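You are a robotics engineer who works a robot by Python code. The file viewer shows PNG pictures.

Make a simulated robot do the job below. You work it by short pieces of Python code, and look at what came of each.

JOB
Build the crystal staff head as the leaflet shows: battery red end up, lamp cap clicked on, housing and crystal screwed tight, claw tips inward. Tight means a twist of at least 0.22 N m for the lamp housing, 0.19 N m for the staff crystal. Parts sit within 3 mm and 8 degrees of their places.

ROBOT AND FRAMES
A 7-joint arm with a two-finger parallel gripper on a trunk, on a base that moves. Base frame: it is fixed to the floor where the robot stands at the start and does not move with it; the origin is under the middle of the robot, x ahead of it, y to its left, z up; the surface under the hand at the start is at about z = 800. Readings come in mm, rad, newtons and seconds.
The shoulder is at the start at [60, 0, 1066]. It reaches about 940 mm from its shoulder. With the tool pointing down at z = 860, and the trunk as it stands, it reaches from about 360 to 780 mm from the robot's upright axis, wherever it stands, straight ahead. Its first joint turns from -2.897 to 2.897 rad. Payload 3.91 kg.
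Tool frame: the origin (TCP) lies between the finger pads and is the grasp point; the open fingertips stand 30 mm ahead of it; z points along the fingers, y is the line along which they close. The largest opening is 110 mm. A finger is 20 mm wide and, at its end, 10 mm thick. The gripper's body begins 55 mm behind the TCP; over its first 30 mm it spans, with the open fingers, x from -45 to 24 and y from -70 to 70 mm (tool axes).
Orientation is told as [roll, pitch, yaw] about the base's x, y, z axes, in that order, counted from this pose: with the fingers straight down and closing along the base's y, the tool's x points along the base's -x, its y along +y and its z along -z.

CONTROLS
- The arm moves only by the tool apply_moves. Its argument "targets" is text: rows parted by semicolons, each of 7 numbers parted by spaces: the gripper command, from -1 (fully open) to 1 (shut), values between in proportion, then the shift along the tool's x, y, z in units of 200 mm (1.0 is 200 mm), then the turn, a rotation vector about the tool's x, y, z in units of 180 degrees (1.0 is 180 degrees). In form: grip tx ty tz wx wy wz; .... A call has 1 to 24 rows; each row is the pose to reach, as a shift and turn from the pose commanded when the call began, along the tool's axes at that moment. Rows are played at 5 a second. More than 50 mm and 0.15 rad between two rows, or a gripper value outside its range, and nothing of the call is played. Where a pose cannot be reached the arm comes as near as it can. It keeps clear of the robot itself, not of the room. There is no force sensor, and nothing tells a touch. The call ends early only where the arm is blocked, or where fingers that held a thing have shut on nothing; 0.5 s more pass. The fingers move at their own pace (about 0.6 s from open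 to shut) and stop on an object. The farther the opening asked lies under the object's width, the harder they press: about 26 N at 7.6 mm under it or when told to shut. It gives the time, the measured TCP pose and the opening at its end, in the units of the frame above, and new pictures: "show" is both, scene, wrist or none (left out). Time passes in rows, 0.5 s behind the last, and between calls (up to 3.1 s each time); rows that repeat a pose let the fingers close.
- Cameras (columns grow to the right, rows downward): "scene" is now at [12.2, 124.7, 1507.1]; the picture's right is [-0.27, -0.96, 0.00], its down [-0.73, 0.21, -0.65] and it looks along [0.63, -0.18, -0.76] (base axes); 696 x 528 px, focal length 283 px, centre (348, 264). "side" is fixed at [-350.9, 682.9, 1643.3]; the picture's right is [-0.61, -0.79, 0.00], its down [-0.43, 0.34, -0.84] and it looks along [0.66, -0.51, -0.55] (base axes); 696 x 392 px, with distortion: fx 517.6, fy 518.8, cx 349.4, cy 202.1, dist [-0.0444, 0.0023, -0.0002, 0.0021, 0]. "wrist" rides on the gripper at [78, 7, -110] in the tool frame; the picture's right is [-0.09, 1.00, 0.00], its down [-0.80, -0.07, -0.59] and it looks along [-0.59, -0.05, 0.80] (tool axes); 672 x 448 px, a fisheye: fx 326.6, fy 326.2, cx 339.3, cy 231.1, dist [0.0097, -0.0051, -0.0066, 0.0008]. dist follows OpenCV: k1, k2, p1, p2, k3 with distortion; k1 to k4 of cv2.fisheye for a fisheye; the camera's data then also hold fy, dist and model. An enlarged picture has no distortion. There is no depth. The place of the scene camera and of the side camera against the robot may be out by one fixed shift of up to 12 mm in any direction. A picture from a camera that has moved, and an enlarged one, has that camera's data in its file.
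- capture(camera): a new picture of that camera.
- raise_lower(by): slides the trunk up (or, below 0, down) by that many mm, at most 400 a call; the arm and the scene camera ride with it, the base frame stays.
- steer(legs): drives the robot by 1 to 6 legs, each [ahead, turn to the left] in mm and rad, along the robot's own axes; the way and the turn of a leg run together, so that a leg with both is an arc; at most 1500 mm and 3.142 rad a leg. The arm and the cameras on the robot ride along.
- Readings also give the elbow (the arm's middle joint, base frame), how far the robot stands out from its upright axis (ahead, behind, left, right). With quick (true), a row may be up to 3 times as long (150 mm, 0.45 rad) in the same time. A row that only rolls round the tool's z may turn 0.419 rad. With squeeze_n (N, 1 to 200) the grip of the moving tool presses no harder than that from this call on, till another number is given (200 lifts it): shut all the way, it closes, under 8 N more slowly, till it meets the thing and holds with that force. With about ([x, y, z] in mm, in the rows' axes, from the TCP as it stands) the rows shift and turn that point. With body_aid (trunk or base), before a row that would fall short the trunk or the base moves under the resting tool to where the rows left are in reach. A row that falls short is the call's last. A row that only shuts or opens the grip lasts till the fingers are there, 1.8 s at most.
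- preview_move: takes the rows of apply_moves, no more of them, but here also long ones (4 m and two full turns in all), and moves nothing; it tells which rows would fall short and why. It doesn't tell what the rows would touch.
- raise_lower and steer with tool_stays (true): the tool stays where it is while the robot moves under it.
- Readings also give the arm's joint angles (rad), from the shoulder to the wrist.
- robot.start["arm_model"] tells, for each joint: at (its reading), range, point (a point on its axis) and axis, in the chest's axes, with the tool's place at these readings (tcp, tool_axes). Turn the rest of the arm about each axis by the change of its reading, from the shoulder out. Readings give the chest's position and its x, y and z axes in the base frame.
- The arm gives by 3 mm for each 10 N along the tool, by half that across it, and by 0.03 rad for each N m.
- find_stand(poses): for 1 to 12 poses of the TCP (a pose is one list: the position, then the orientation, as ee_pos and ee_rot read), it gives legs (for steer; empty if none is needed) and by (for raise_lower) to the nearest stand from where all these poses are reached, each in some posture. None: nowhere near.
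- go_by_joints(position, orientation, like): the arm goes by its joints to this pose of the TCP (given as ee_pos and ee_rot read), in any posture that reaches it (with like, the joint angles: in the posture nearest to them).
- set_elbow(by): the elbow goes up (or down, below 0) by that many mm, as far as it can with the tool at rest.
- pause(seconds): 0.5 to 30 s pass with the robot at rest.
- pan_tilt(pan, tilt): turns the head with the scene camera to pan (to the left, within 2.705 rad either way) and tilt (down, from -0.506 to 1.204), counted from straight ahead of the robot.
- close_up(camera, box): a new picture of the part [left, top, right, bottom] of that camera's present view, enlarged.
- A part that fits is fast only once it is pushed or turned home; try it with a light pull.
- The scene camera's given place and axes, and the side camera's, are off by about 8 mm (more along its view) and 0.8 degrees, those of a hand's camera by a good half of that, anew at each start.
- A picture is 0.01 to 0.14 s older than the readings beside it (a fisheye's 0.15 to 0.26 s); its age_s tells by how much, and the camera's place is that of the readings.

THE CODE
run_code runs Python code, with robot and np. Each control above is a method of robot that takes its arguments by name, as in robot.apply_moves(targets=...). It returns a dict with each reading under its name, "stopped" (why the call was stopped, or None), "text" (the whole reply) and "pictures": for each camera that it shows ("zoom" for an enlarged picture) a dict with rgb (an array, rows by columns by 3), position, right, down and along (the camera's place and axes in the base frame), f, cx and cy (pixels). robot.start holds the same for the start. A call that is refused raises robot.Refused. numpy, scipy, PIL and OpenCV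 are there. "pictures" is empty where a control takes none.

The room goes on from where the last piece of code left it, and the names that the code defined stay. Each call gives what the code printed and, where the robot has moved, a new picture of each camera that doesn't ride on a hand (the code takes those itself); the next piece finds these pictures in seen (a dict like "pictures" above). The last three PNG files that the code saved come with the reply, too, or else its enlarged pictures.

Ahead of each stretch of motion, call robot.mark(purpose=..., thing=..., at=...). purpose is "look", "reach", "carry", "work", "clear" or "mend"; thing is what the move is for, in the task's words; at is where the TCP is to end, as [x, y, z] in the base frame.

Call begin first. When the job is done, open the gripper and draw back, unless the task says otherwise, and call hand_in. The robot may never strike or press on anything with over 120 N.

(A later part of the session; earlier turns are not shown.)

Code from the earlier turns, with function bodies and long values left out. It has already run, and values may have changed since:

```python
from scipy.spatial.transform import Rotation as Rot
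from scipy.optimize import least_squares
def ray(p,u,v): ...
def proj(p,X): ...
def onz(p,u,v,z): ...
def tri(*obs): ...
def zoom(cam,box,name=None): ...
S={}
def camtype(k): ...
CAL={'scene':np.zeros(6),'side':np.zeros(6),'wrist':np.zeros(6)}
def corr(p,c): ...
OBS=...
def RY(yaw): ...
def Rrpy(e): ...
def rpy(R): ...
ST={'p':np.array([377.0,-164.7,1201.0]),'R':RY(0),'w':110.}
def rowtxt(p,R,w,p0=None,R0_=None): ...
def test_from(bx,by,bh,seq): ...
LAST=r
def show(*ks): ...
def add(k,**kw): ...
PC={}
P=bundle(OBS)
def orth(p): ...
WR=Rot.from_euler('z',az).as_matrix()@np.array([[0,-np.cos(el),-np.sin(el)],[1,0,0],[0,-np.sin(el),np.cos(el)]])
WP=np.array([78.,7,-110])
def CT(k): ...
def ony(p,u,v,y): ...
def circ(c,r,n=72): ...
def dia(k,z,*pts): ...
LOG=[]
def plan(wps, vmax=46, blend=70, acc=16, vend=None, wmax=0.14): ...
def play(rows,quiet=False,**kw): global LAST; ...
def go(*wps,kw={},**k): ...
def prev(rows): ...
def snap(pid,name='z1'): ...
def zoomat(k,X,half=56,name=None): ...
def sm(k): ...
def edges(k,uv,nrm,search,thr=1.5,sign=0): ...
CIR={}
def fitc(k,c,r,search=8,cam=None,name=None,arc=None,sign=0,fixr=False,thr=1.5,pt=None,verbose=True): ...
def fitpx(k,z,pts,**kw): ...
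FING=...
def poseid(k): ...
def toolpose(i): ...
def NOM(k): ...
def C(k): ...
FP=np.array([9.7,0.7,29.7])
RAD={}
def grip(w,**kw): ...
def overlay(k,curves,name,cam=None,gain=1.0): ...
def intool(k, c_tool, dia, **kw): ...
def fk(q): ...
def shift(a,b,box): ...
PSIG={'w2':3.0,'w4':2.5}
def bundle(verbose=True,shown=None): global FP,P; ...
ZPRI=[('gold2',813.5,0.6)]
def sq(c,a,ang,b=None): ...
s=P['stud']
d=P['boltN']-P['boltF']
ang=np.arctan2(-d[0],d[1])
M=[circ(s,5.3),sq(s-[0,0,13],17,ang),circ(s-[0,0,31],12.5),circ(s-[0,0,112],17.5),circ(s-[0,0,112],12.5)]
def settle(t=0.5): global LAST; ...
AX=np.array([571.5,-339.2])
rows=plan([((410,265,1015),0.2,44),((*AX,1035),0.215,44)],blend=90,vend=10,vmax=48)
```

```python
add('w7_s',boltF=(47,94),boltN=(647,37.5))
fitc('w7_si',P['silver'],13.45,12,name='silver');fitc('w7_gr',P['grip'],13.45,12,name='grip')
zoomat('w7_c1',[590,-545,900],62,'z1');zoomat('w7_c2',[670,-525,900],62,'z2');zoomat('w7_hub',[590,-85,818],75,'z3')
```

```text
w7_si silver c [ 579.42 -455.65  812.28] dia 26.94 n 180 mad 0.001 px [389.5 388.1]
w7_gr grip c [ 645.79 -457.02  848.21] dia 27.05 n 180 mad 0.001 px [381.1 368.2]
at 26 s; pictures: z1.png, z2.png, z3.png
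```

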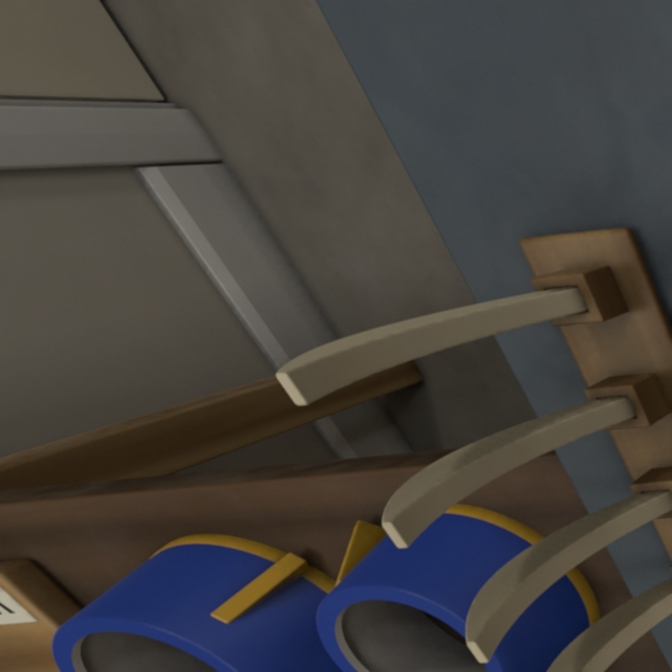

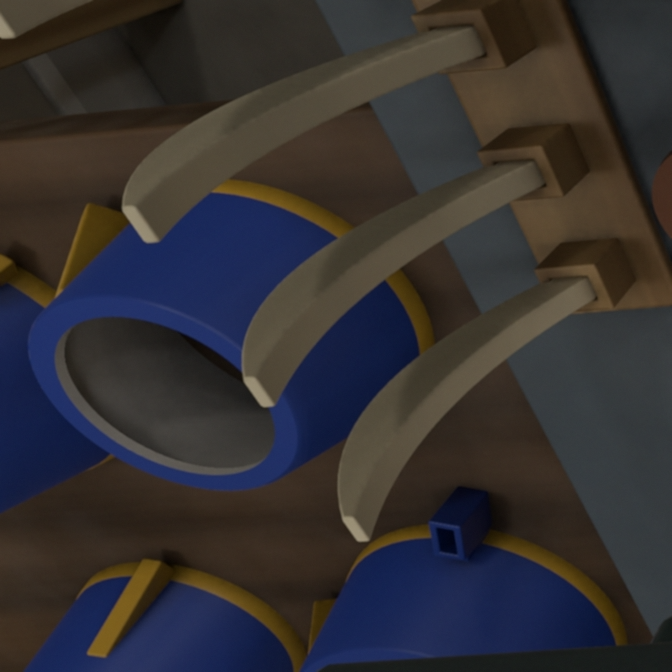

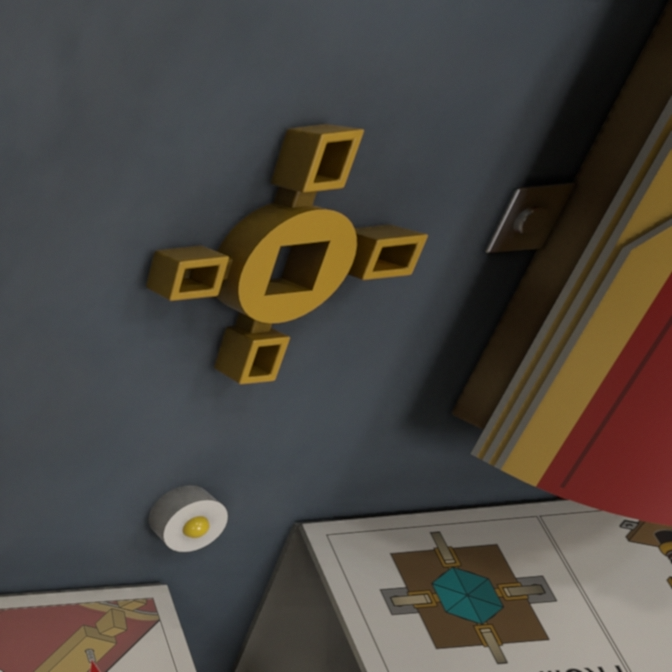

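```python
add('w7_c1',tip3=(291.5,389),tip2=(395,535.5));add('w7_c2',tip1=(259.5,391),tip0=(356,528.5))
add('w7_hub',hub=(296.5,268.5),hubA=(265,360.5),hubB=(199,278.5),hubC=(334,161.5),hubD=(395.5,257),led=(196,527),leaf2BL=(166,585))
bundle()
play([np.r_[*AX,z,0.215,44] for z in (1022,1000,982,973,970)]);settle()
snap('w8',None)
S['w8_g']=zoom('wrist',[276,135,396,255],'z1')
zoomat('sd8_s',[571,-339,930],58,'z2');zoomat('sc8_s',[571,-339,930],58,'z3')
print(intool('w8_g',[0,0,17],27.05,search=14))
```

```text
cost 45.75467603000574 181
scene [6.493 1.772 2.382] [-3.579 -0.173  3.527]
side [ 1.156 -0.646 -4.023] [ 6.389 -4.067  5.101]
wrist [0.281 0.523 5.829] [3.273 8.312 1.815]
wrist sd [0.218 0.353 0.67 ] [1.671 1.211 0.938] finger [ 9.473  0.847 29.665] dia {'gold': 26.98, 'hous': 18.1, 'silver': 26.86, 'grip': 26.92, 'gold2': 27.1}
w2 [-1.603  0.324 -0.534] [-5.389  5.824  3.095]
w3 [0.289 0.348 0.181] [ 0.664 -0.612  0.567]
w4 [-0.374  1.32  -1.987] [-0.548 -0.186 -0.019]
w5 [ 0.005 -0.809 -0.064] [0.322 0.003 0.   ]
w7 [-0.349 -0.118 -0.112] [ 0.249 -0.35  -0.485]
stud [ 571.49 -338.65  949.97] [0.6 0.4 0.9] maxres 0.5
boltN [ 559.01 -283.02  805.14] [0.6 0.4 0.8] maxres 1.2
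bat [ 448.07 -272.1   833.58] [0.6 0.4 0.9] maxres 0.7
hub [539.31 -95.22 819.39] [0.5 0.4 0.7] maxres 0.8
hubA [575.03 -86.67 819.27] [0.5 0.4 0.7] maxres 1.0
hubB [ 547.86 -131.31  819.38] [0.5 0.4 0.7] maxres 0.5
hubC [ 503.14 -103.95  819.61] [0.5 0.4 0.7] maxres 1.2
hubD [530.19 -59.51 819.56] [0.5 0.4 0.7] maxres 0.8
led [656.95 -69.73 815.49] [0.6 0.4 0.8] maxres 1.0
gold [479.03 270.36 813.67] [0.5 0.4 0.6] maxres 0.3
hous [547.16 214.83 843.81] [0.5 0.3 0.6] maxres 0.2
crtip [456.46 354.02 892.73] [0.6 0.4 0.7] maxres 1.8
leafBL [557.24 400.94 804.59] [0.7 0.5 0.8] maxres 0.9
leaf2BL [698.12 -57.54 804.8 ] [0.7 0.5 0.9] maxres 0.7
grip [ 645.21 -457.17  849.09] [0.8 0.5 0.9] maxres 0.4
silver [ 579.09 -455.85  813.17] [0.7 0.5 0.9] maxres 0.2
boltF [ 583.51 -394.22  805.19] [0.7 0.5 0.9] maxres 1.0
tip0 [ 691.77 -516.76  944.16] [1.1 0.9 1.2] maxres 1.2
tip1 [ 653.51 -526.14  943.24] [0.9 0.8 1.1] maxres 0.5
tip2 [ 614.67 -534.81  943.26] [1.  1.1 1.3] maxres 0.2
tip3 [ 575.64 -543.54  943.17] [0.8 1.  1.1] maxres 0.6
gold2 [402.91 276.97 813.54] [0.5 0.3 0.5] maxres 1.1
rows 5 cmd [ 571.5 -339.2  970. ] 0.215 d [-1.   0.4 -0.3] rot [0.002, 0.002, 0.216] w 47.3 q [0.74, 0.459, 0.511, 1.957, -0.305, 0.806, -0.272] trunk [-511.0, 99.0] t 27.1
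settled d [-1.1  0.4 -0.1] rot [0.002, 0.002, 0.216] w 47.3 q [0.74, 0.459, 0.511, 1.957, -0.305, 0.806, -0.272] t 27.6
w8 cam-derived d [ 0.1 -0.4 -0.3] [0.002 0.004 0.218]
[ 0.375  0.012 16.256]
at 28 s; pictures: scene, side, z1.png, z2.png, z3.png
```

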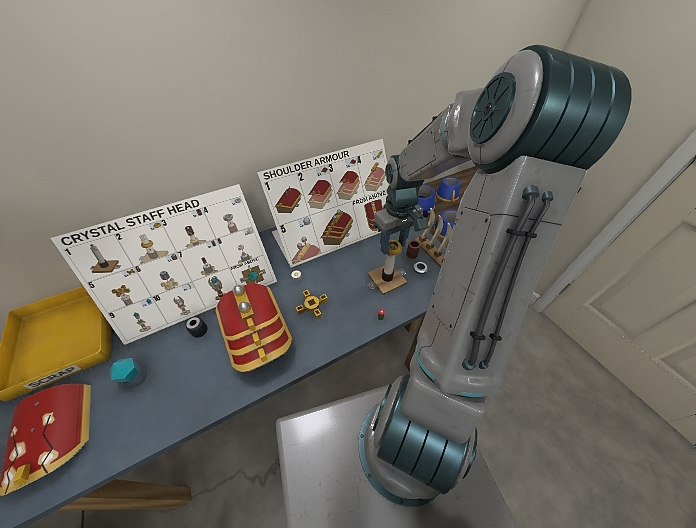

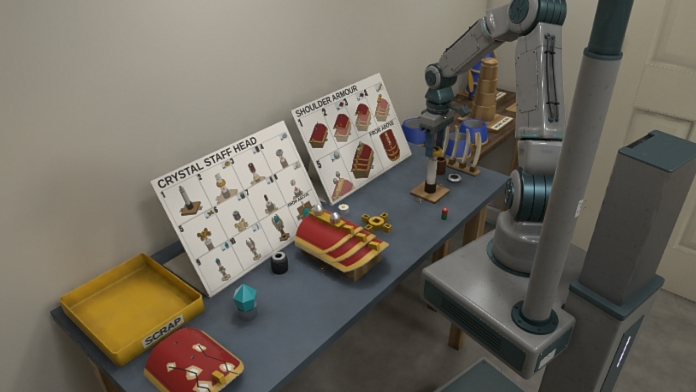

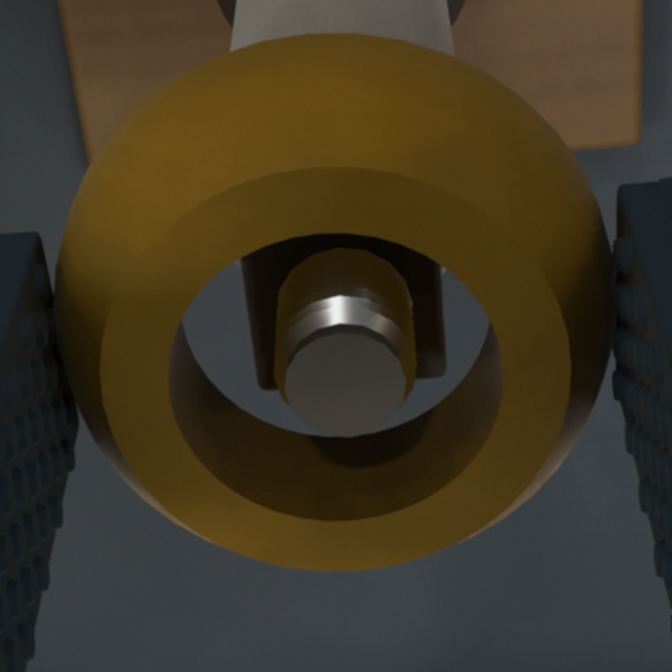

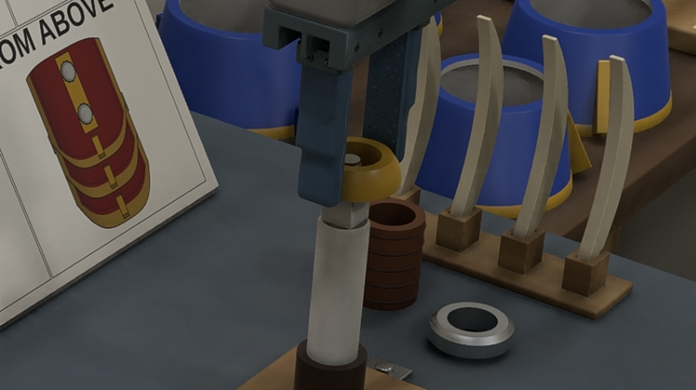

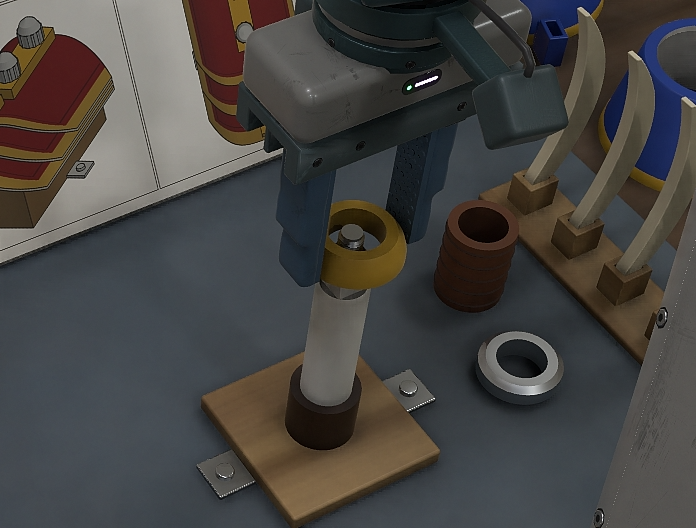

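```python
c,r=fitpx('w8_g',950,[(286,383),(406,383),(346,329),(346,437)],search=4)
add('w8_g',stud=tuple(proj(C('w8_g'),c)[0]))
c,r=fitpx('w8_g',953.5,[(169,378),(502,378),(336,233),(336,521)],search=5,name='g8')
fitc('sd8_s',c,13.5,4,name='g8',arc=[(-100,100)],fixr=True);fitc('sc8_s',c,13.5,4,name='g8',arc=[(-140,130)],fixr=True)
CIR['g8'].pop('sd8_s');CIR['g8'].pop('sc8_s')
bundle(shown=['stud','g8','boltN','boltF'])
print(P['stud']-P['g8'])
for i,k in enumerate(['w8_g','sd8_s','sc8_s']): overlay(k,[circ(P['g8'],13.5),circ(P['stud'],5),sq(P['stud']-[0,0,14],17,0.215)],'z%d'%(i+1),gain=1.3)
```

```text
w8_g None c [ 572.7  -338.16  950.  ] dia 10.08 n 180 mad 0.024 px [345.3 386.3]
w8_g g8 c [ 570.59 -339.22  953.5 ] dia 27.03 n 180 mad 0.02 px [335.9 385.2]
sd8_s g8 c [ 569.01 -339.12  953.5 ] dia 27.0 n 95 mad 0.003 px [354.1 154. ]
sc8_s g8 c [ 569.91 -339.67  953.5 ] dia 27.0 n 125 mad 0.008 px [356.4 229.5]
cost 47.75917766801552 186
scene [6.629 2.136 2.373] [-2.846 -0.557  3.102]
side [ 1.682 -0.264 -4.089] [ 6.797 -4.589  4.795]
wrist [0.245 0.403 5.766] [2.49  8.613 1.325]
wrist sd [0.214 0.337 0.668] [1.531 1.175 0.875] finger [ 9.48   0.862 29.675] dia {'gold': 26.97, 'hous': 18.1, 'silver': 26.86, 'grip': 26.92, 'gold2': 27.1, 'g8': 26.96}
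w3 [0.329 0.392 0.156] [ 0.665 -0.565  0.579]
w4 [-0.378  1.355 -1.971] [-0.572 -0.189 -0.019]
w5 [ 0.001 -0.767 -0.049] [0.309 0.    0.   ]
w7 [-0.265  0.133 -0.102] [ 0.056 -0.316 -0.553]
w8 [-0.167 -0.577 -0.046] [ 0.258 -0.081 -0.009]
stud [ 571.81 -338.46  950.28] [0.6 0.3 0.8] maxres 0.6
boltN [ 559.36 -282.91  805.38] [0.6 0.3 0.8] maxres 1.2
boltF [ 583.91 -394.07  805.48] [0.7 0.4 0.9] maxres 1.0
g8 [ 569.86 -339.5   953.55] [0.6 0.3 0.9] maxres 0.7
[ 1.946  1.033 -3.269]
at 28 s; pictures: z1.png, z2.png, z3.png
```

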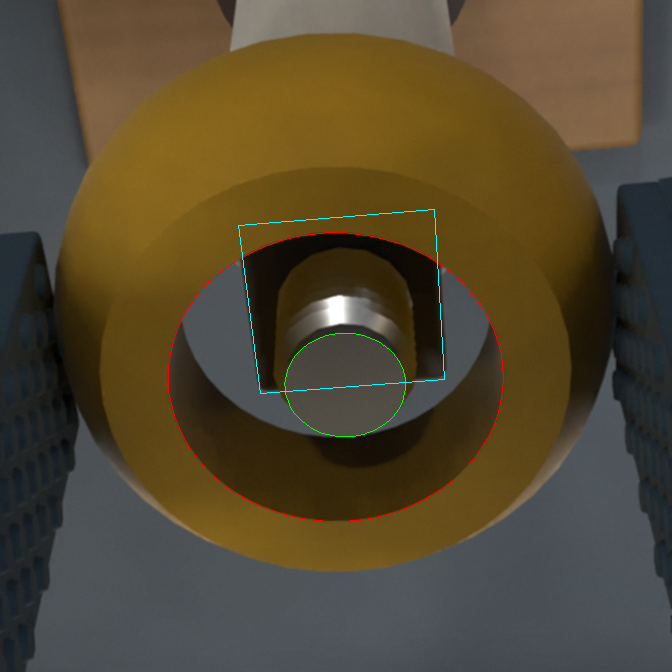

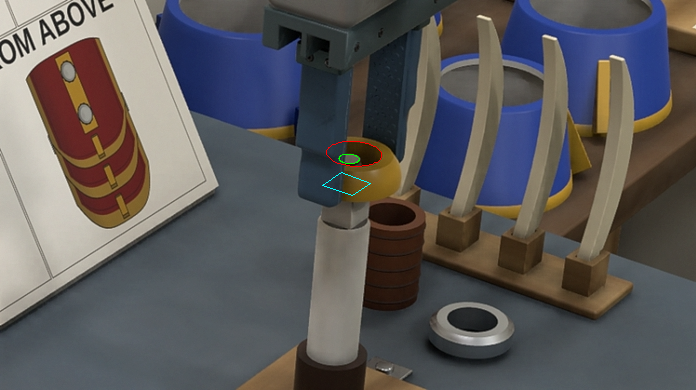

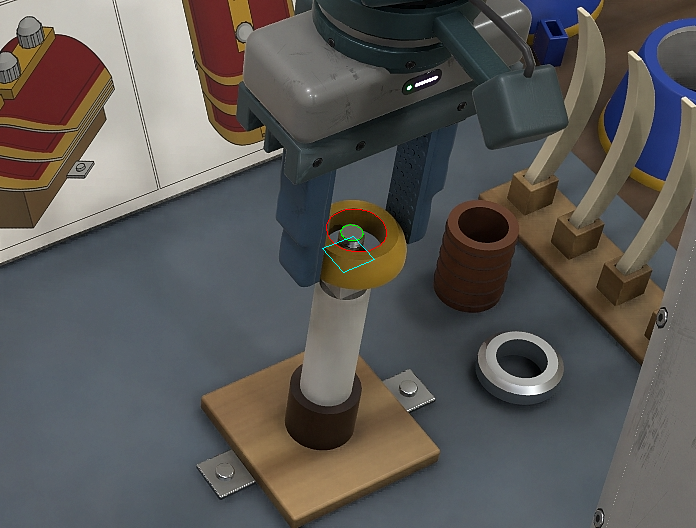

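```python
A1=AX+[1.95,1.0]
play([np.r_[*A1,z,0.215,44] for z in (968.5,965,958,952,950.5)]);settle()
snap('w9',None)
S['w9_g']=zoom('wrist',[276,135,396,255],'z1')
zoomat('sd9_s',[571,-339,930],58,'z2');zoomat('sc9_s',[571,-339,930],58,'z3')
print(intool('w9_g',[0,0,17],27.0,search=14),intool('w9_g',[0,0,0],10.05,search=8,arc=[(170,370)]))
```

```text
rows 5 cmd [ 573.45 -338.2   950.5 ] 0.215 d [ 0.  -0.3 -0.1] rot [0.002, 0.002, 0.216] w 47.3 q [0.721, 0.496, 0.49, 1.963, -0.33, 0.764, -0.253] trunk [-511.0, 99.0] t 29.0
settled d [-0.1 -0.4 -0.4] rot [0.002, 0.002, 0.216] w 47.3 q [0.719, 0.496, 0.49, 1.963, -0.33, 0.764, -0.253] t 29.5
w9 cam-derived d [-2.3 -2.1 -0.6] [0.    0.005 0.217]
[ 0.55   0.026 15.986] [ 6.153  1.636 -8.062]
at 30 s; pictures: scene, side, z1.png, z2.png, z3.png
```

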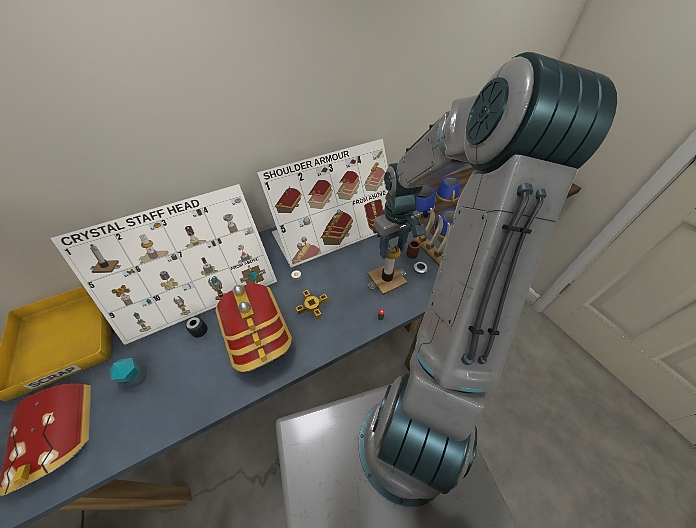

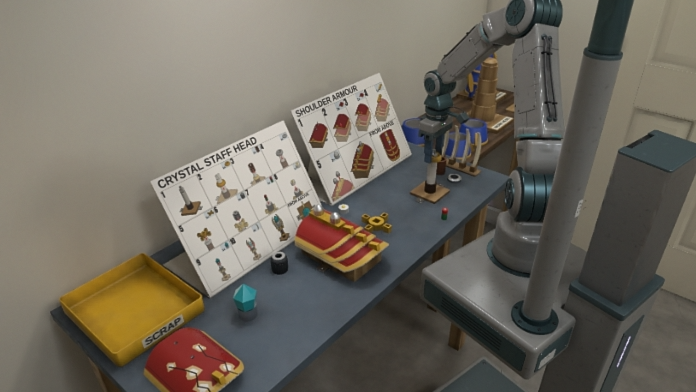

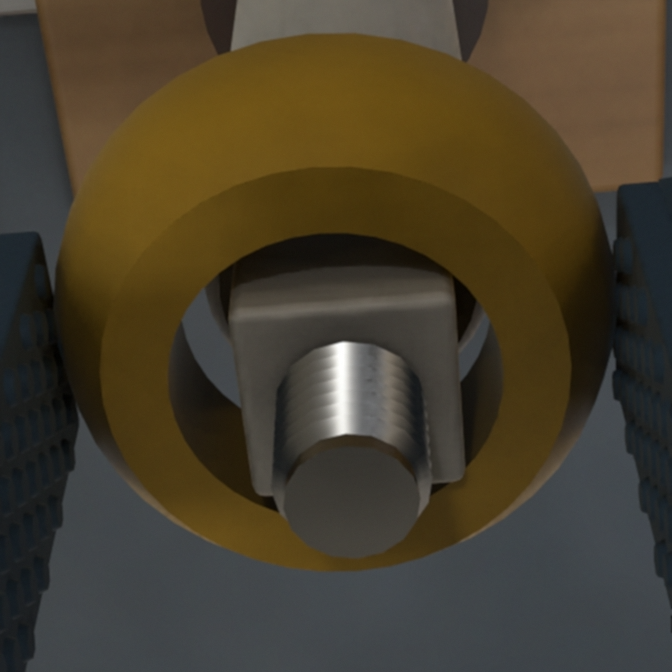

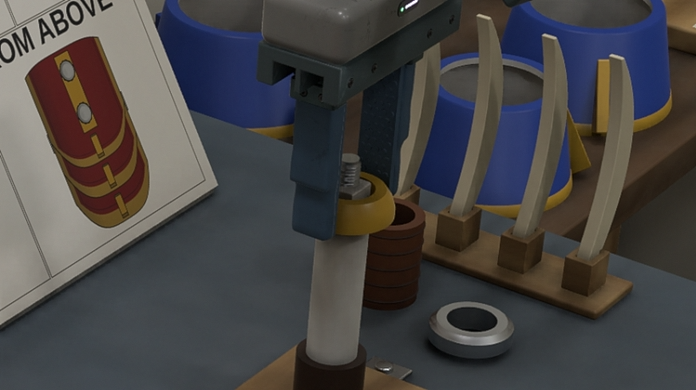

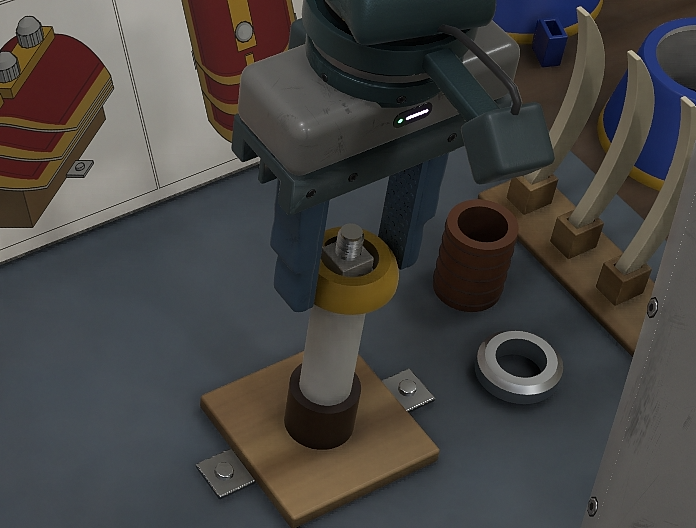

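```python
def tpx(k,zt,pts,**kw):
    return fitpx(k,zt,pts,cam=CT(k),**kw)
c,r=tpx('w9_g',-0.1,[(285,503),(420,503),(352,447),(352,558)],search=4)
c2,r2=tpx('w9_g',16.2,[(169,378),(502,378),(336,233)],search=4,arc=[(-30,210)])
c8,r8=tpx('w8_g',19.5,[(286,385),(406,385),(346,333),(346,437)],search=4)
for i,k in enumerate(['w9_g']): overlay(k,[circ(c2,13.5),circ(c,5),sq(c+[0,0,14],17,0),circ(c+[0,0,33],13),circ(c2+[0,0,13],13.5)],'z%d'%(i+1),gain=1.5,cam=CT(k))
```

```text
w9_g None c [ 0.1   1.18 -0.1 ] dia 10.04 n 180 mad 0.022 px [351.9 503.5]
w9_g None c [ 0.41  0.01 16.2 ] dia 27.06 n 124 mad 0.02 px [335.8 385.3]
w8_g None c [-1.76  0.61 19.5 ] dia 10.07 n 180 mad 0.026 px [345.4 386.3]
at 30 s; pictures: z1.png
```

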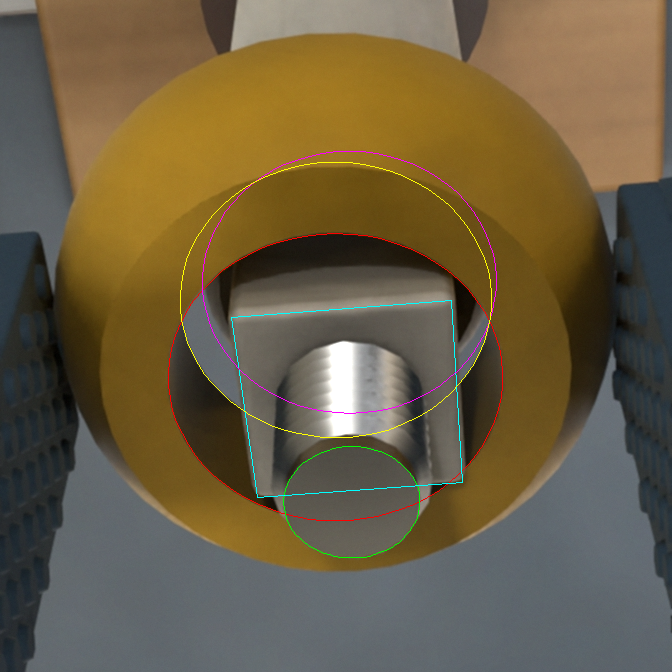

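```python
def tshift(dx,dy): return (ST['p']+ST['R']@np.array([dx,dy,0]))[:2]
A1=tshift(-0.3,1.15);print(A1)
play([np.r_[*A1,z,0.215,44] for z in (950,948,945,941,937)]);settle()
snap('w10',None)
S['w10_g']=zoom('wrist',[271,135,401,265],'z1')
zoomat('sd10_s',[571,-339,930],58,'z2')
print(intool('w10_g',[0,0,17],27.0,search=14,arc=[(-30,210)]))
fitc('w10_g',[0.3,0.3,-13.6],5,cam=CT('w10_g'),search=12,arc=[(190,350)],fixr=True)
```

```text
[ 573.498 -337.012]
rows 5 cmd [ 573.5  -337.01  937.  ] 0.215 d [-1.9 -1.5  1.2] rot [0.002, 0.002, 0.216] w 47.3 q [0.707, 0.518, 0.476, 1.972, -0.346, 0.735, -0.239] trunk [-511.0, 99.0] t 31.0
settled d [-1.9 -1.5  1.1] rot [0.002, 0.002, 0.216] w 47.3 q [0.707, 0.518, 0.476, 1.972, -0.346, 0.735, -0.239] t 31.5
w10 cam-derived d [-0.8 -2.1  0.4] [0.002 0.005 0.218]
[ 0.65   0.084 15.712]
w10_g None c [  1.04   0.87 -13.6 ] dia 10.0 n 78 mad 0.024 px [346.9 562.3]
at 31 s; pictures: scene, side, z1.png, z2.png
```

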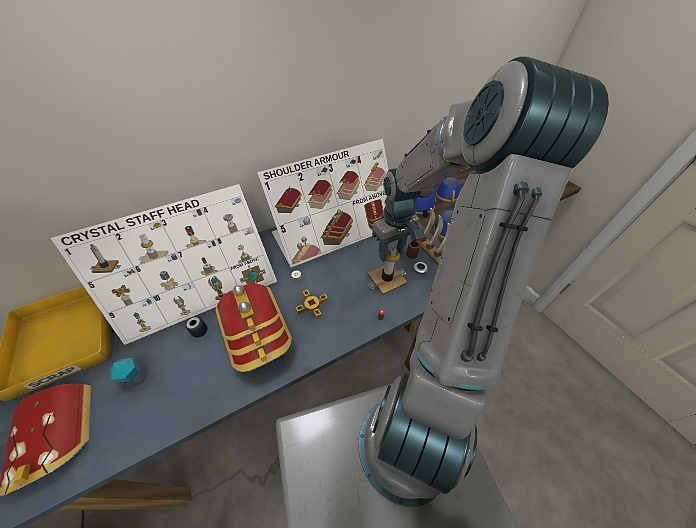

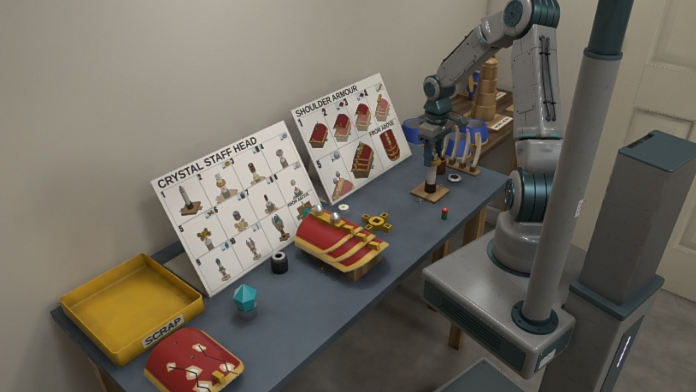

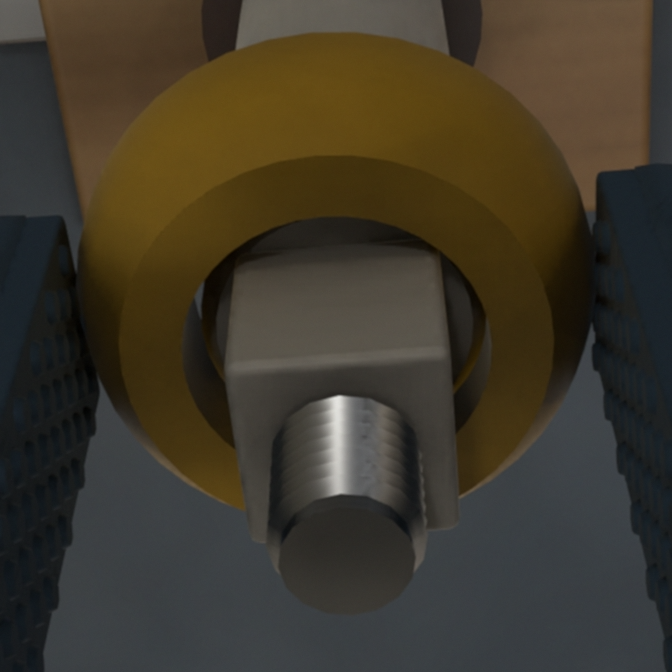

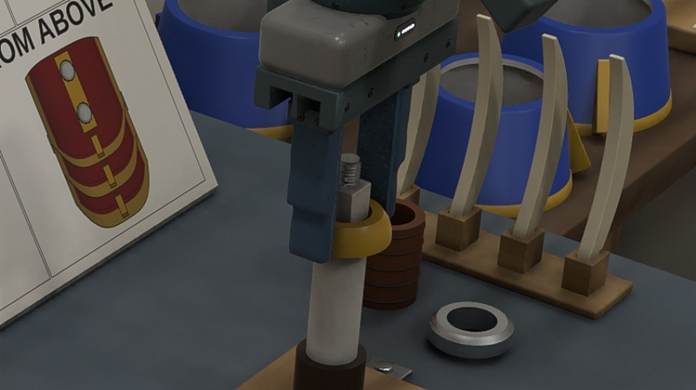

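```python
play([np.r_[*A1,z,0.215,44] for z in (930,920,910,903,900)])
robot.mark(purpose='clear',thing='gold ring',at=[573,-337,1000])
grip(62)
zoomat('sd11_s',[571,-339,880],58,'z1');zoomat('sc11_s',[571,-339,900],58,'z2')
p2,R2=toolpose('w2')
def tool_y(k,u,v,y,p,R):
    o,d=ray(C(k),u,v);o=R.T@(o-p);d=R.T@d;return o+d*(y-o[1])/d[1]
for y in (0,-20,-35): print(y,[tool_y('sc2_f',u,v,y,p2,R2).round(0) for u,v in [(362,65),(325,95),(303,0)]])
print([tool_y('sc2_f',u,v,-70,p2,R2).round(0) for u,v in [(400,172),(283,282),(358,140)]])
p8,R8=toolpose('w8')
for y in (7,22): print('cam',[tool_y('sc8_s',u,v,y,p8,R8).round(0) for u,v in [(487,148),(473,100),(565,125)]])
```

```text
rows 5 cmd [ 573.5  -337.01  900.  ] 0.215 d [ 0.2 -0.9  1.4] rot [0.0, 0.002, 0.216] w 47.3 q [0.682, 0.59, 0.452, 1.988, -0.412, 0.656, -0.18] trunk [-511.0, 99.0] t 32.9
rows 1 cmd [ 573.5  -337.01  900.  ] 0.215 d [ 0.4 -0.8  1.3] rot [0.0, 0.002, 0.216] w 62.1 q [0.682, 0.59, 0.452, 1.988, -0.412, 0.656, -0.182] trunk [-511.0, 99.0] t 33.4
0 [array([-47.,   0., -47.]), array([-32.,   0., -48.]), array([-48.,   0., -87.])]
-20 [array([-43., -20., -67.]), array([-29., -20., -68.]), array([ -44.,  -20., -105.])]
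-35 [array([-40., -35., -82.]), array([-27., -35., -83.]), array([ -41.,  -35., -119.])]
[array([-20., -70., -72.]), array([ 23., -70., -72.]), array([-18., -70., -95.])]
cam [array([ 74.,   7., -96.]), array([  61.,    7., -110.]), array([ 107.,    7., -134.])]
cam [array([  88.,   22., -115.]), array([  76.,   22., -128.]), array([ 120.,   22., -151.])]
at 33 s; pictures: scene, side, z1.png, z2.png
```

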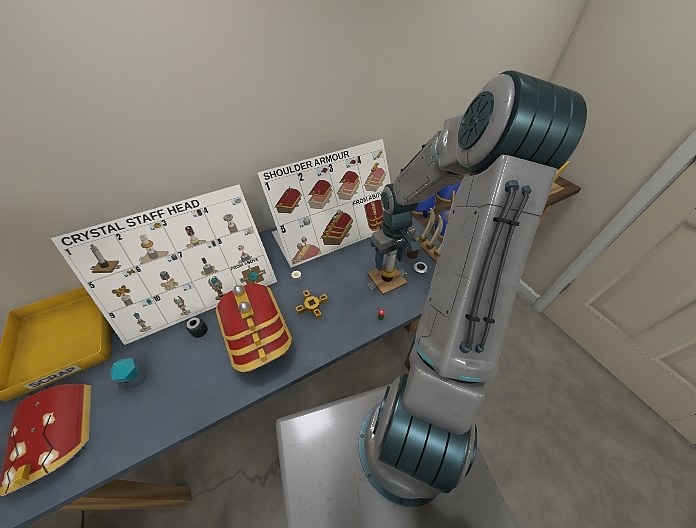

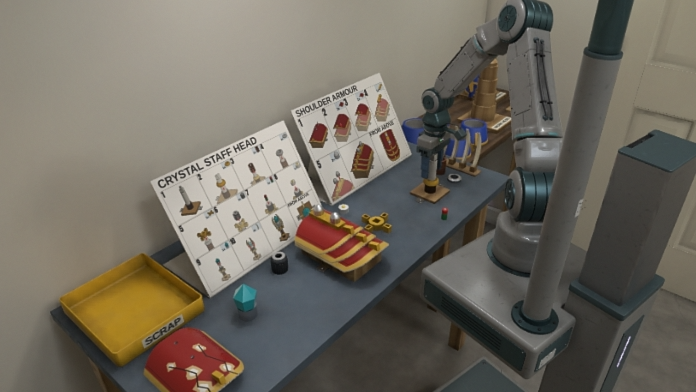

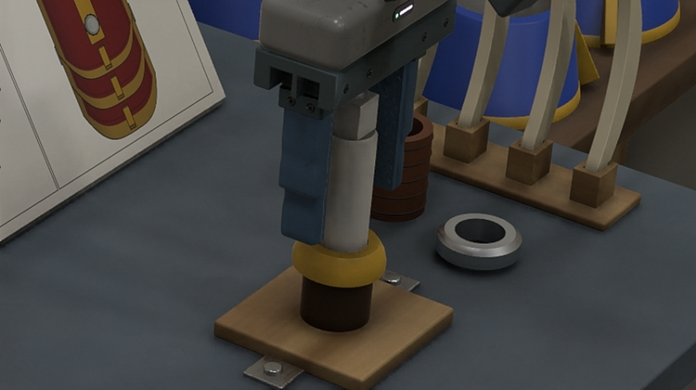

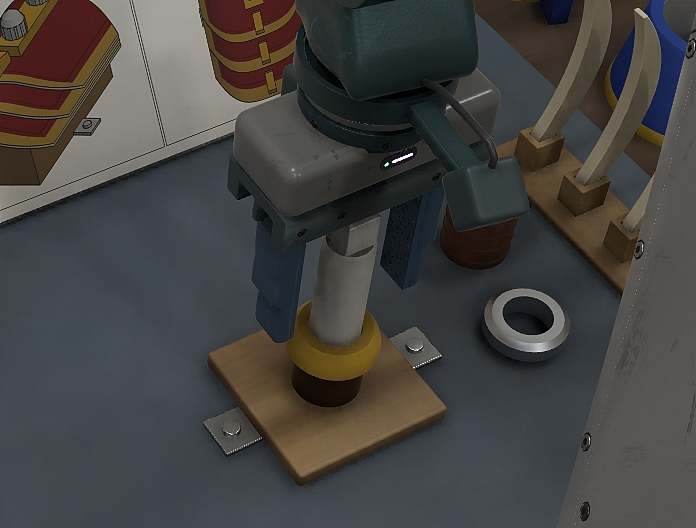

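```python
g=P['grip'][:2];print(g)
robot.mark(purpose='reach',thing='grip sleeve',at=[*g,860])
rows=plan([((*A1,1005),-0.3,62),((*g,1005),-1.0,58),((*g,860),-1.15,56)],blend=25,vend=7);prev(rows)
play(rows)
snap('w12',None);S['w12_g']=zoom('wrist',[266,105,406,245],'z1')
print(intool('w12_g',[0,0,11],26.9,search=16))
```

```text
[ 645.587 -456.962]
16 every row is in reach
rows 16 cmd [ 645.59 -456.96  860.  ] -1.15 d [ 1.2 -0.6 -0.8] rot [-0.003, 0.003, -1.151] w 56.2 q [0.567, 0.836, 0.126, 1.555, -0.138, 0.761, 0.77] trunk [-511.0, 99.0] t 37.0
w12 cam-derived d [-0.1 -1.2 -0.7] [-0.003  0.001 -1.149]
[ 0.989  1.157 11.189]
at 37 s; pictures: scene, side, z1.png
```

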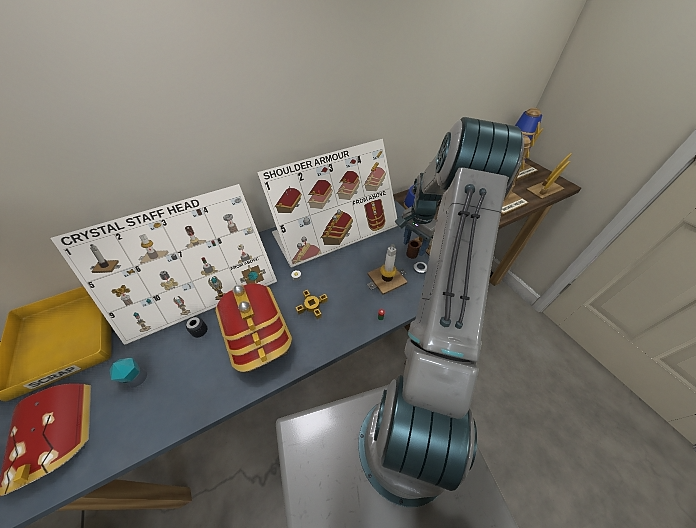

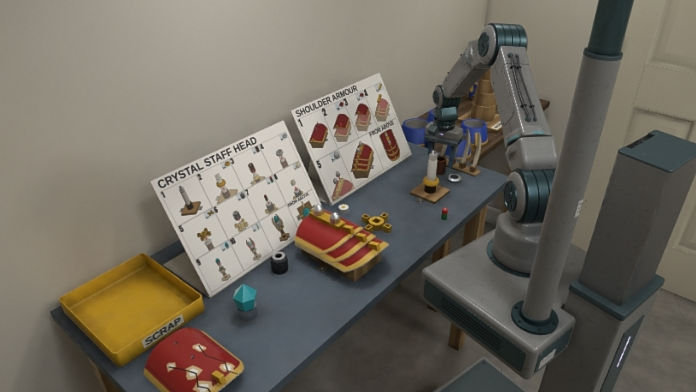

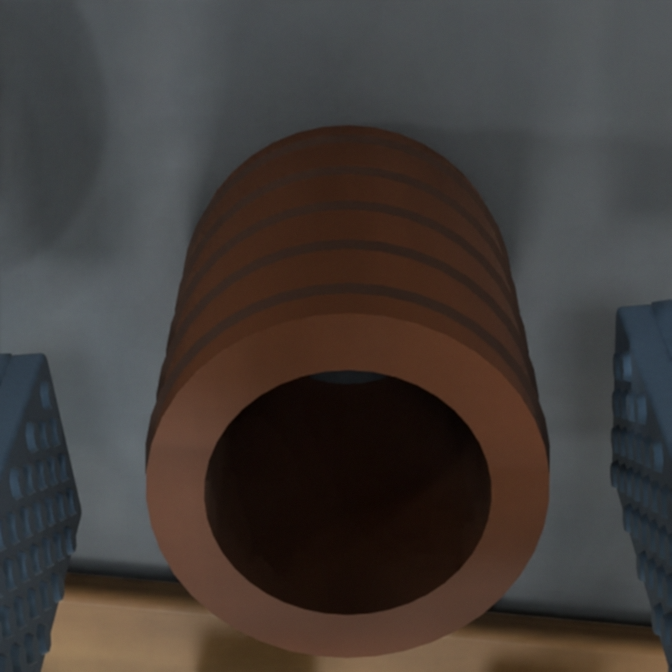

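```python
grip(32)
robot.mark(purpose='carry',thing='grip sleeve',at=[572,-338.5,911])
AX=P['stud'][:2].copy()
A1=AX-(RY(-1.15)@[1.0,0,0])[:2]+[0.5,0.3]
rows=plan([((*g,1035),-1.15,32),((*A1,1035),-1.15,32),((*A1,1001),-1.15,32)],blend=25,vend=7);prev(rows)
play(rows);settle()
snap('w13',None);S['w13_g']=zoom('wrist',[266,105,406,245]);S['w13_b']=zoom('wrist',[256,60,416,220],'z1')
print(intool('w13_g',[1,0,11],26.9,search=16))
zoomat('sd13_s',[571,-339,930],58,'z2');zoomat('sc13_s',[571,-339,930],58,'z3')
```

```text
rows 1 cmd [ 645.59 -456.96  860.  ] -1.15 d [-0.2 -1.  -0.5] rot [-0.003, 0.003, -1.151] w 36.4 q [0.567, 0.834, 0.126, 1.555, -0.138, 0.763, 0.77] trunk [-511.0, 99.0] t 38.3
11 every row is in reach
rows 11 cmd [ 572.72 -339.08 1001.  ] -1.15 d [ 0.5 -0.7  0.6] rot [-0.003, 0.003, -1.151] w 36.4 q [0.473, 0.37, 0.182, 1.923, -0.087, 0.86, 0.906] trunk [-511.0, 99.0] t 40.9
settled d [ 0.5 -0.7  0.9] rot [-0.003, 0.003, -1.151] w 36.4 q [0.473, 0.37, 0.182, 1.922, -0.087, 0.86, 0.904] t 41.4
w13 cam-derived d [-0.3 -0.2  0.3] [-0.002  0.002 -1.15 ]
[1.107 0.038 9.724]
at 41 s; pictures: scene, side, z1.png, z2.png, z3.png
```

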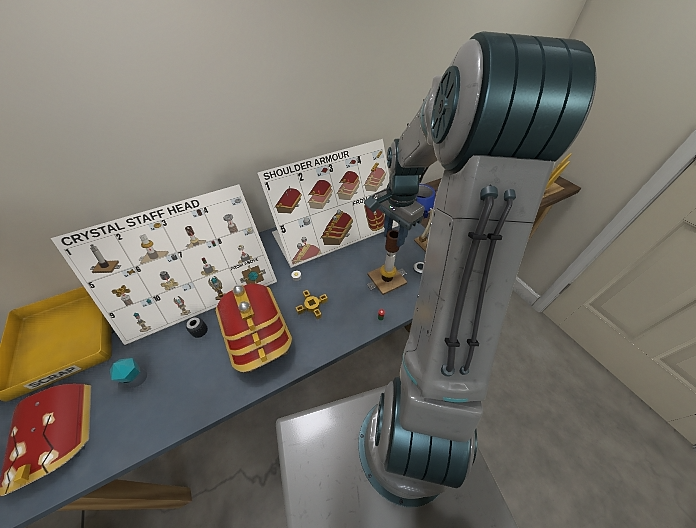

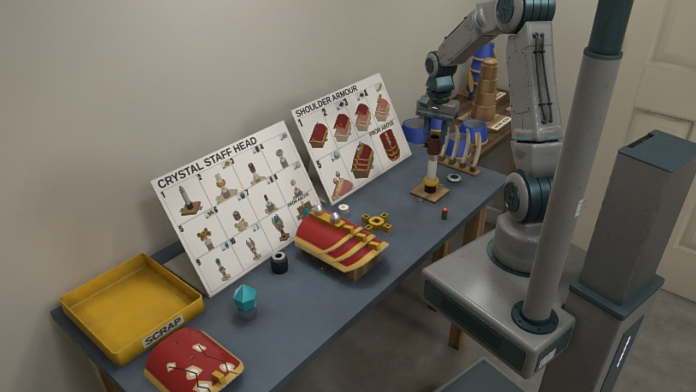

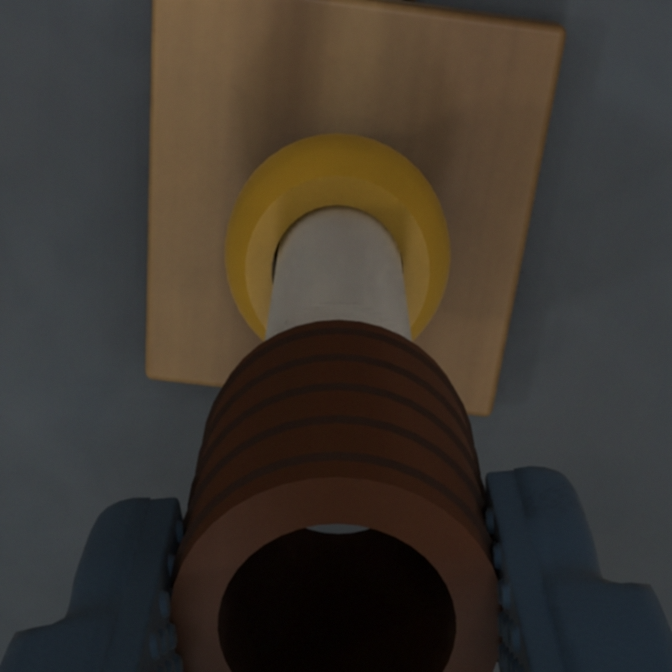

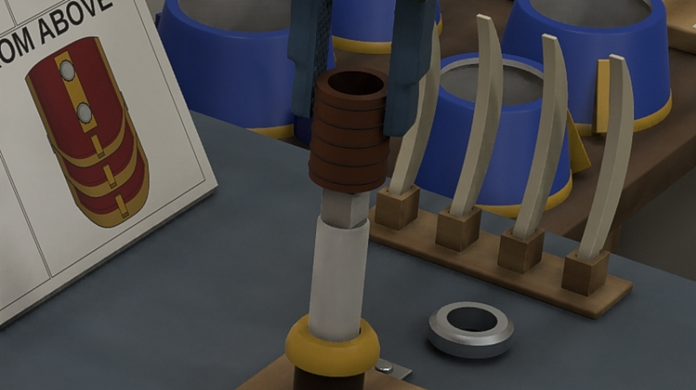

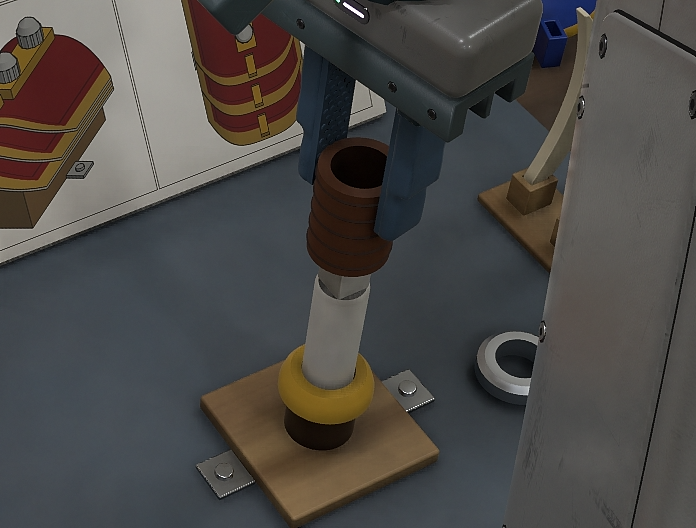

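```python
zoomat('w13_bn',P['boltN'],56,'z1')
c,r=fitc('w13_g',[571.8,-338.5,991],13.45,8,name='g13')
fitc('sd13_s',c,13.45,5,name='g13');fitc('sc13_s',c,13.45,5,name='g13',arc=[(40,300)])
c,r=fitc('w13_b',[571.8,-338.5,851],19,5,name='goldS',arc=[(-40,220)],thr=0.6)
fitc('sd13_s',c,19,3,name='goldS',arc=[(160,380)],thr=0.6);fitc('sc13_s',c,19,3,name='goldS',arc=[(150,390)],thr=0.6)
bundle(shown=['stud','g13','goldS'])
z=P['goldS'][2]
fitc('w13_b',[571.8,-338.5,z],12.9,5,arc=[(10,170)],sign=-1)
fitc('w13_b',P['g13']-[0,0,50],19,5,arc=[(20,160)])
overlay('w13_b',[circ(P['g13']-[0,0,50],19),circ([*P['stud'][:2],z],13),circ(P['goldS'],19)],'z2',gain=1.5)
```

```text
w13_g g13 c [ 572.51 -338.99  991.  ] dia 27.08 n 180 mad 0.001 px [335.9 507.9]
sd13_s g13 c [ 571.74 -338.5   991.  ] dia 26.86 n 180 mad 0.002 px [355.8  83. ]
sc13_s g13 c [ 571.81 -338.17  991.  ] dia 26.88 n 120 mad 0.001 px [361.7 167. ]
w13_b goldS c [ 572.38 -340.08  851.  ] dia 38.4 n 130 mad 0.003 px [337.5 274.3]
sd13_s goldS c [ 574.03 -341.67  851.  ] dia 38.08 n 126 mad 0.222 px [334.2 328.5]
sc13_s goldS c [ 573.45 -339.73  851.  ] dia 38.41 n 127 mad 0.167 px [329.1 368.5]
cost 50.19057712204153 196
scene [7.006 1.881 2.207] [-2.967 -0.909  2.822]
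side [ 1.309 -0.26  -3.972] [ 6.851 -4.367  4.301]
wrist [0.202 0.356 5.714] [2.226 8.798 1.107]
wrist sd [0.206 0.311 0.589] [1.209 1.117 0.827] finger [ 9.485  0.879 29.695] dia {'gold': 26.98, 'hous': 18.11, 'silver': 26.86, 'grip': 26.92, 'gold2': 27.1, 'g8': 26.96, 'g13': 27.0, 'goldS': 38.05}
w4 [-0.386  1.356 -1.961] [-0.565 -0.192 -0.02 ]
w5 [-0.006 -0.766 -0.041] [ 0.309 -0.003 -0.   ]
w7 [-0.334  0.262 -0.103] [-0.002 -0.435 -0.629]
w8 [-0.24  -0.417 -0.034] [ 0.198 -0.114 -0.011]
w13 [-0.204 -0.443 -0.001] [0.271 0.025 0.08 ]
stud [ 571.92 -338.55  950.41] [0.4 0.3 0.7] maxres 0.6
g13 [ 572.09 -338.47  991.07] [0.4 0.4 0.7] maxres 0.2
goldS [ 571.83 -339.04  853.27] [0.5 0.4 0.7] maxres 0.2
w13_b None c [ 572.13 -339.22  853.27] dia 26.03 n 80 mad 0.048 px [338.6 275.7]
w13_b None c [ 572.12 -338.53  941.07] dia 38.03 n 68 mad 0.017 px [338.4 449.2]
at 41 s; pictures: z1.png, z2.png
```

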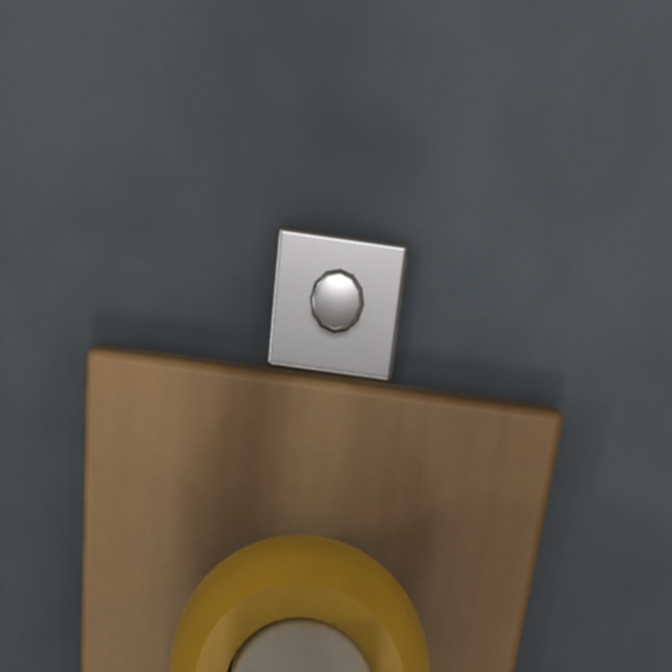

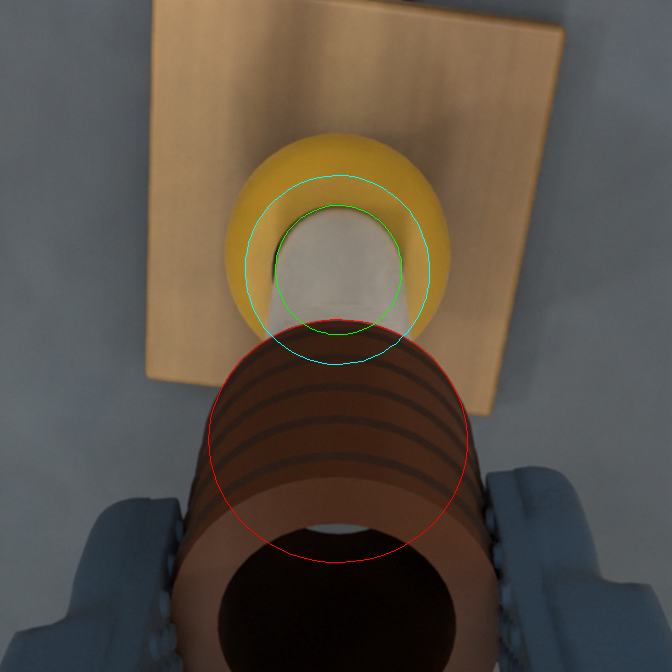

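```python
A1=ST['p'][:2]+[-0.1,-0.1]
play([np.r_[*A1,z,-1.15,32] for z in (998,994,988,982,978,974,968,960)])
S['w14_g']=zoom('wrist',[266,105,406,245],'z1');c=intool('w14_g',[1,0,10],26.9,search=16,arc=[(-30,210)]);print(c)
if abs(c[2]-9.7)<1.5 and LAST['ee_pos'][2]-ST['p'][2]<3:
    play([np.r_[*A1,z,-1.15,32] for z in (950,936,924,917,914,913)])
    zoomat('sd14_s',[571,-339,890],58,'z2');zoomat('sc14_s',[571,-339,900],58,'z3')
```

```text
rows 8 cmd [ 572.62 -339.18  960.  ] -1.15 d [-0.2 -0.6 -0.8] rot [-0.001, 0.002, -1.15] w 36.4 q [0.487, 0.442, 0.197, 1.96, -0.122, 0.752, 0.932] trunk [-511.0, 99.0] t 43.6
[1.131 0.008 9.721]
rows 6 cmd [ 572.62 -339.18  913.  ] -1.15 d [ 0.6 -0.9  1.2] rot [-0.001, 0.002, -1.15] w 36.4 q [0.466, 0.525, 0.171, 1.986, -0.143, 0.644, 0.951] trunk [-511.0, 99.0] t 45.0
at 45 s; pictures: scene, side, z1.png, z2.png, z3.png
```

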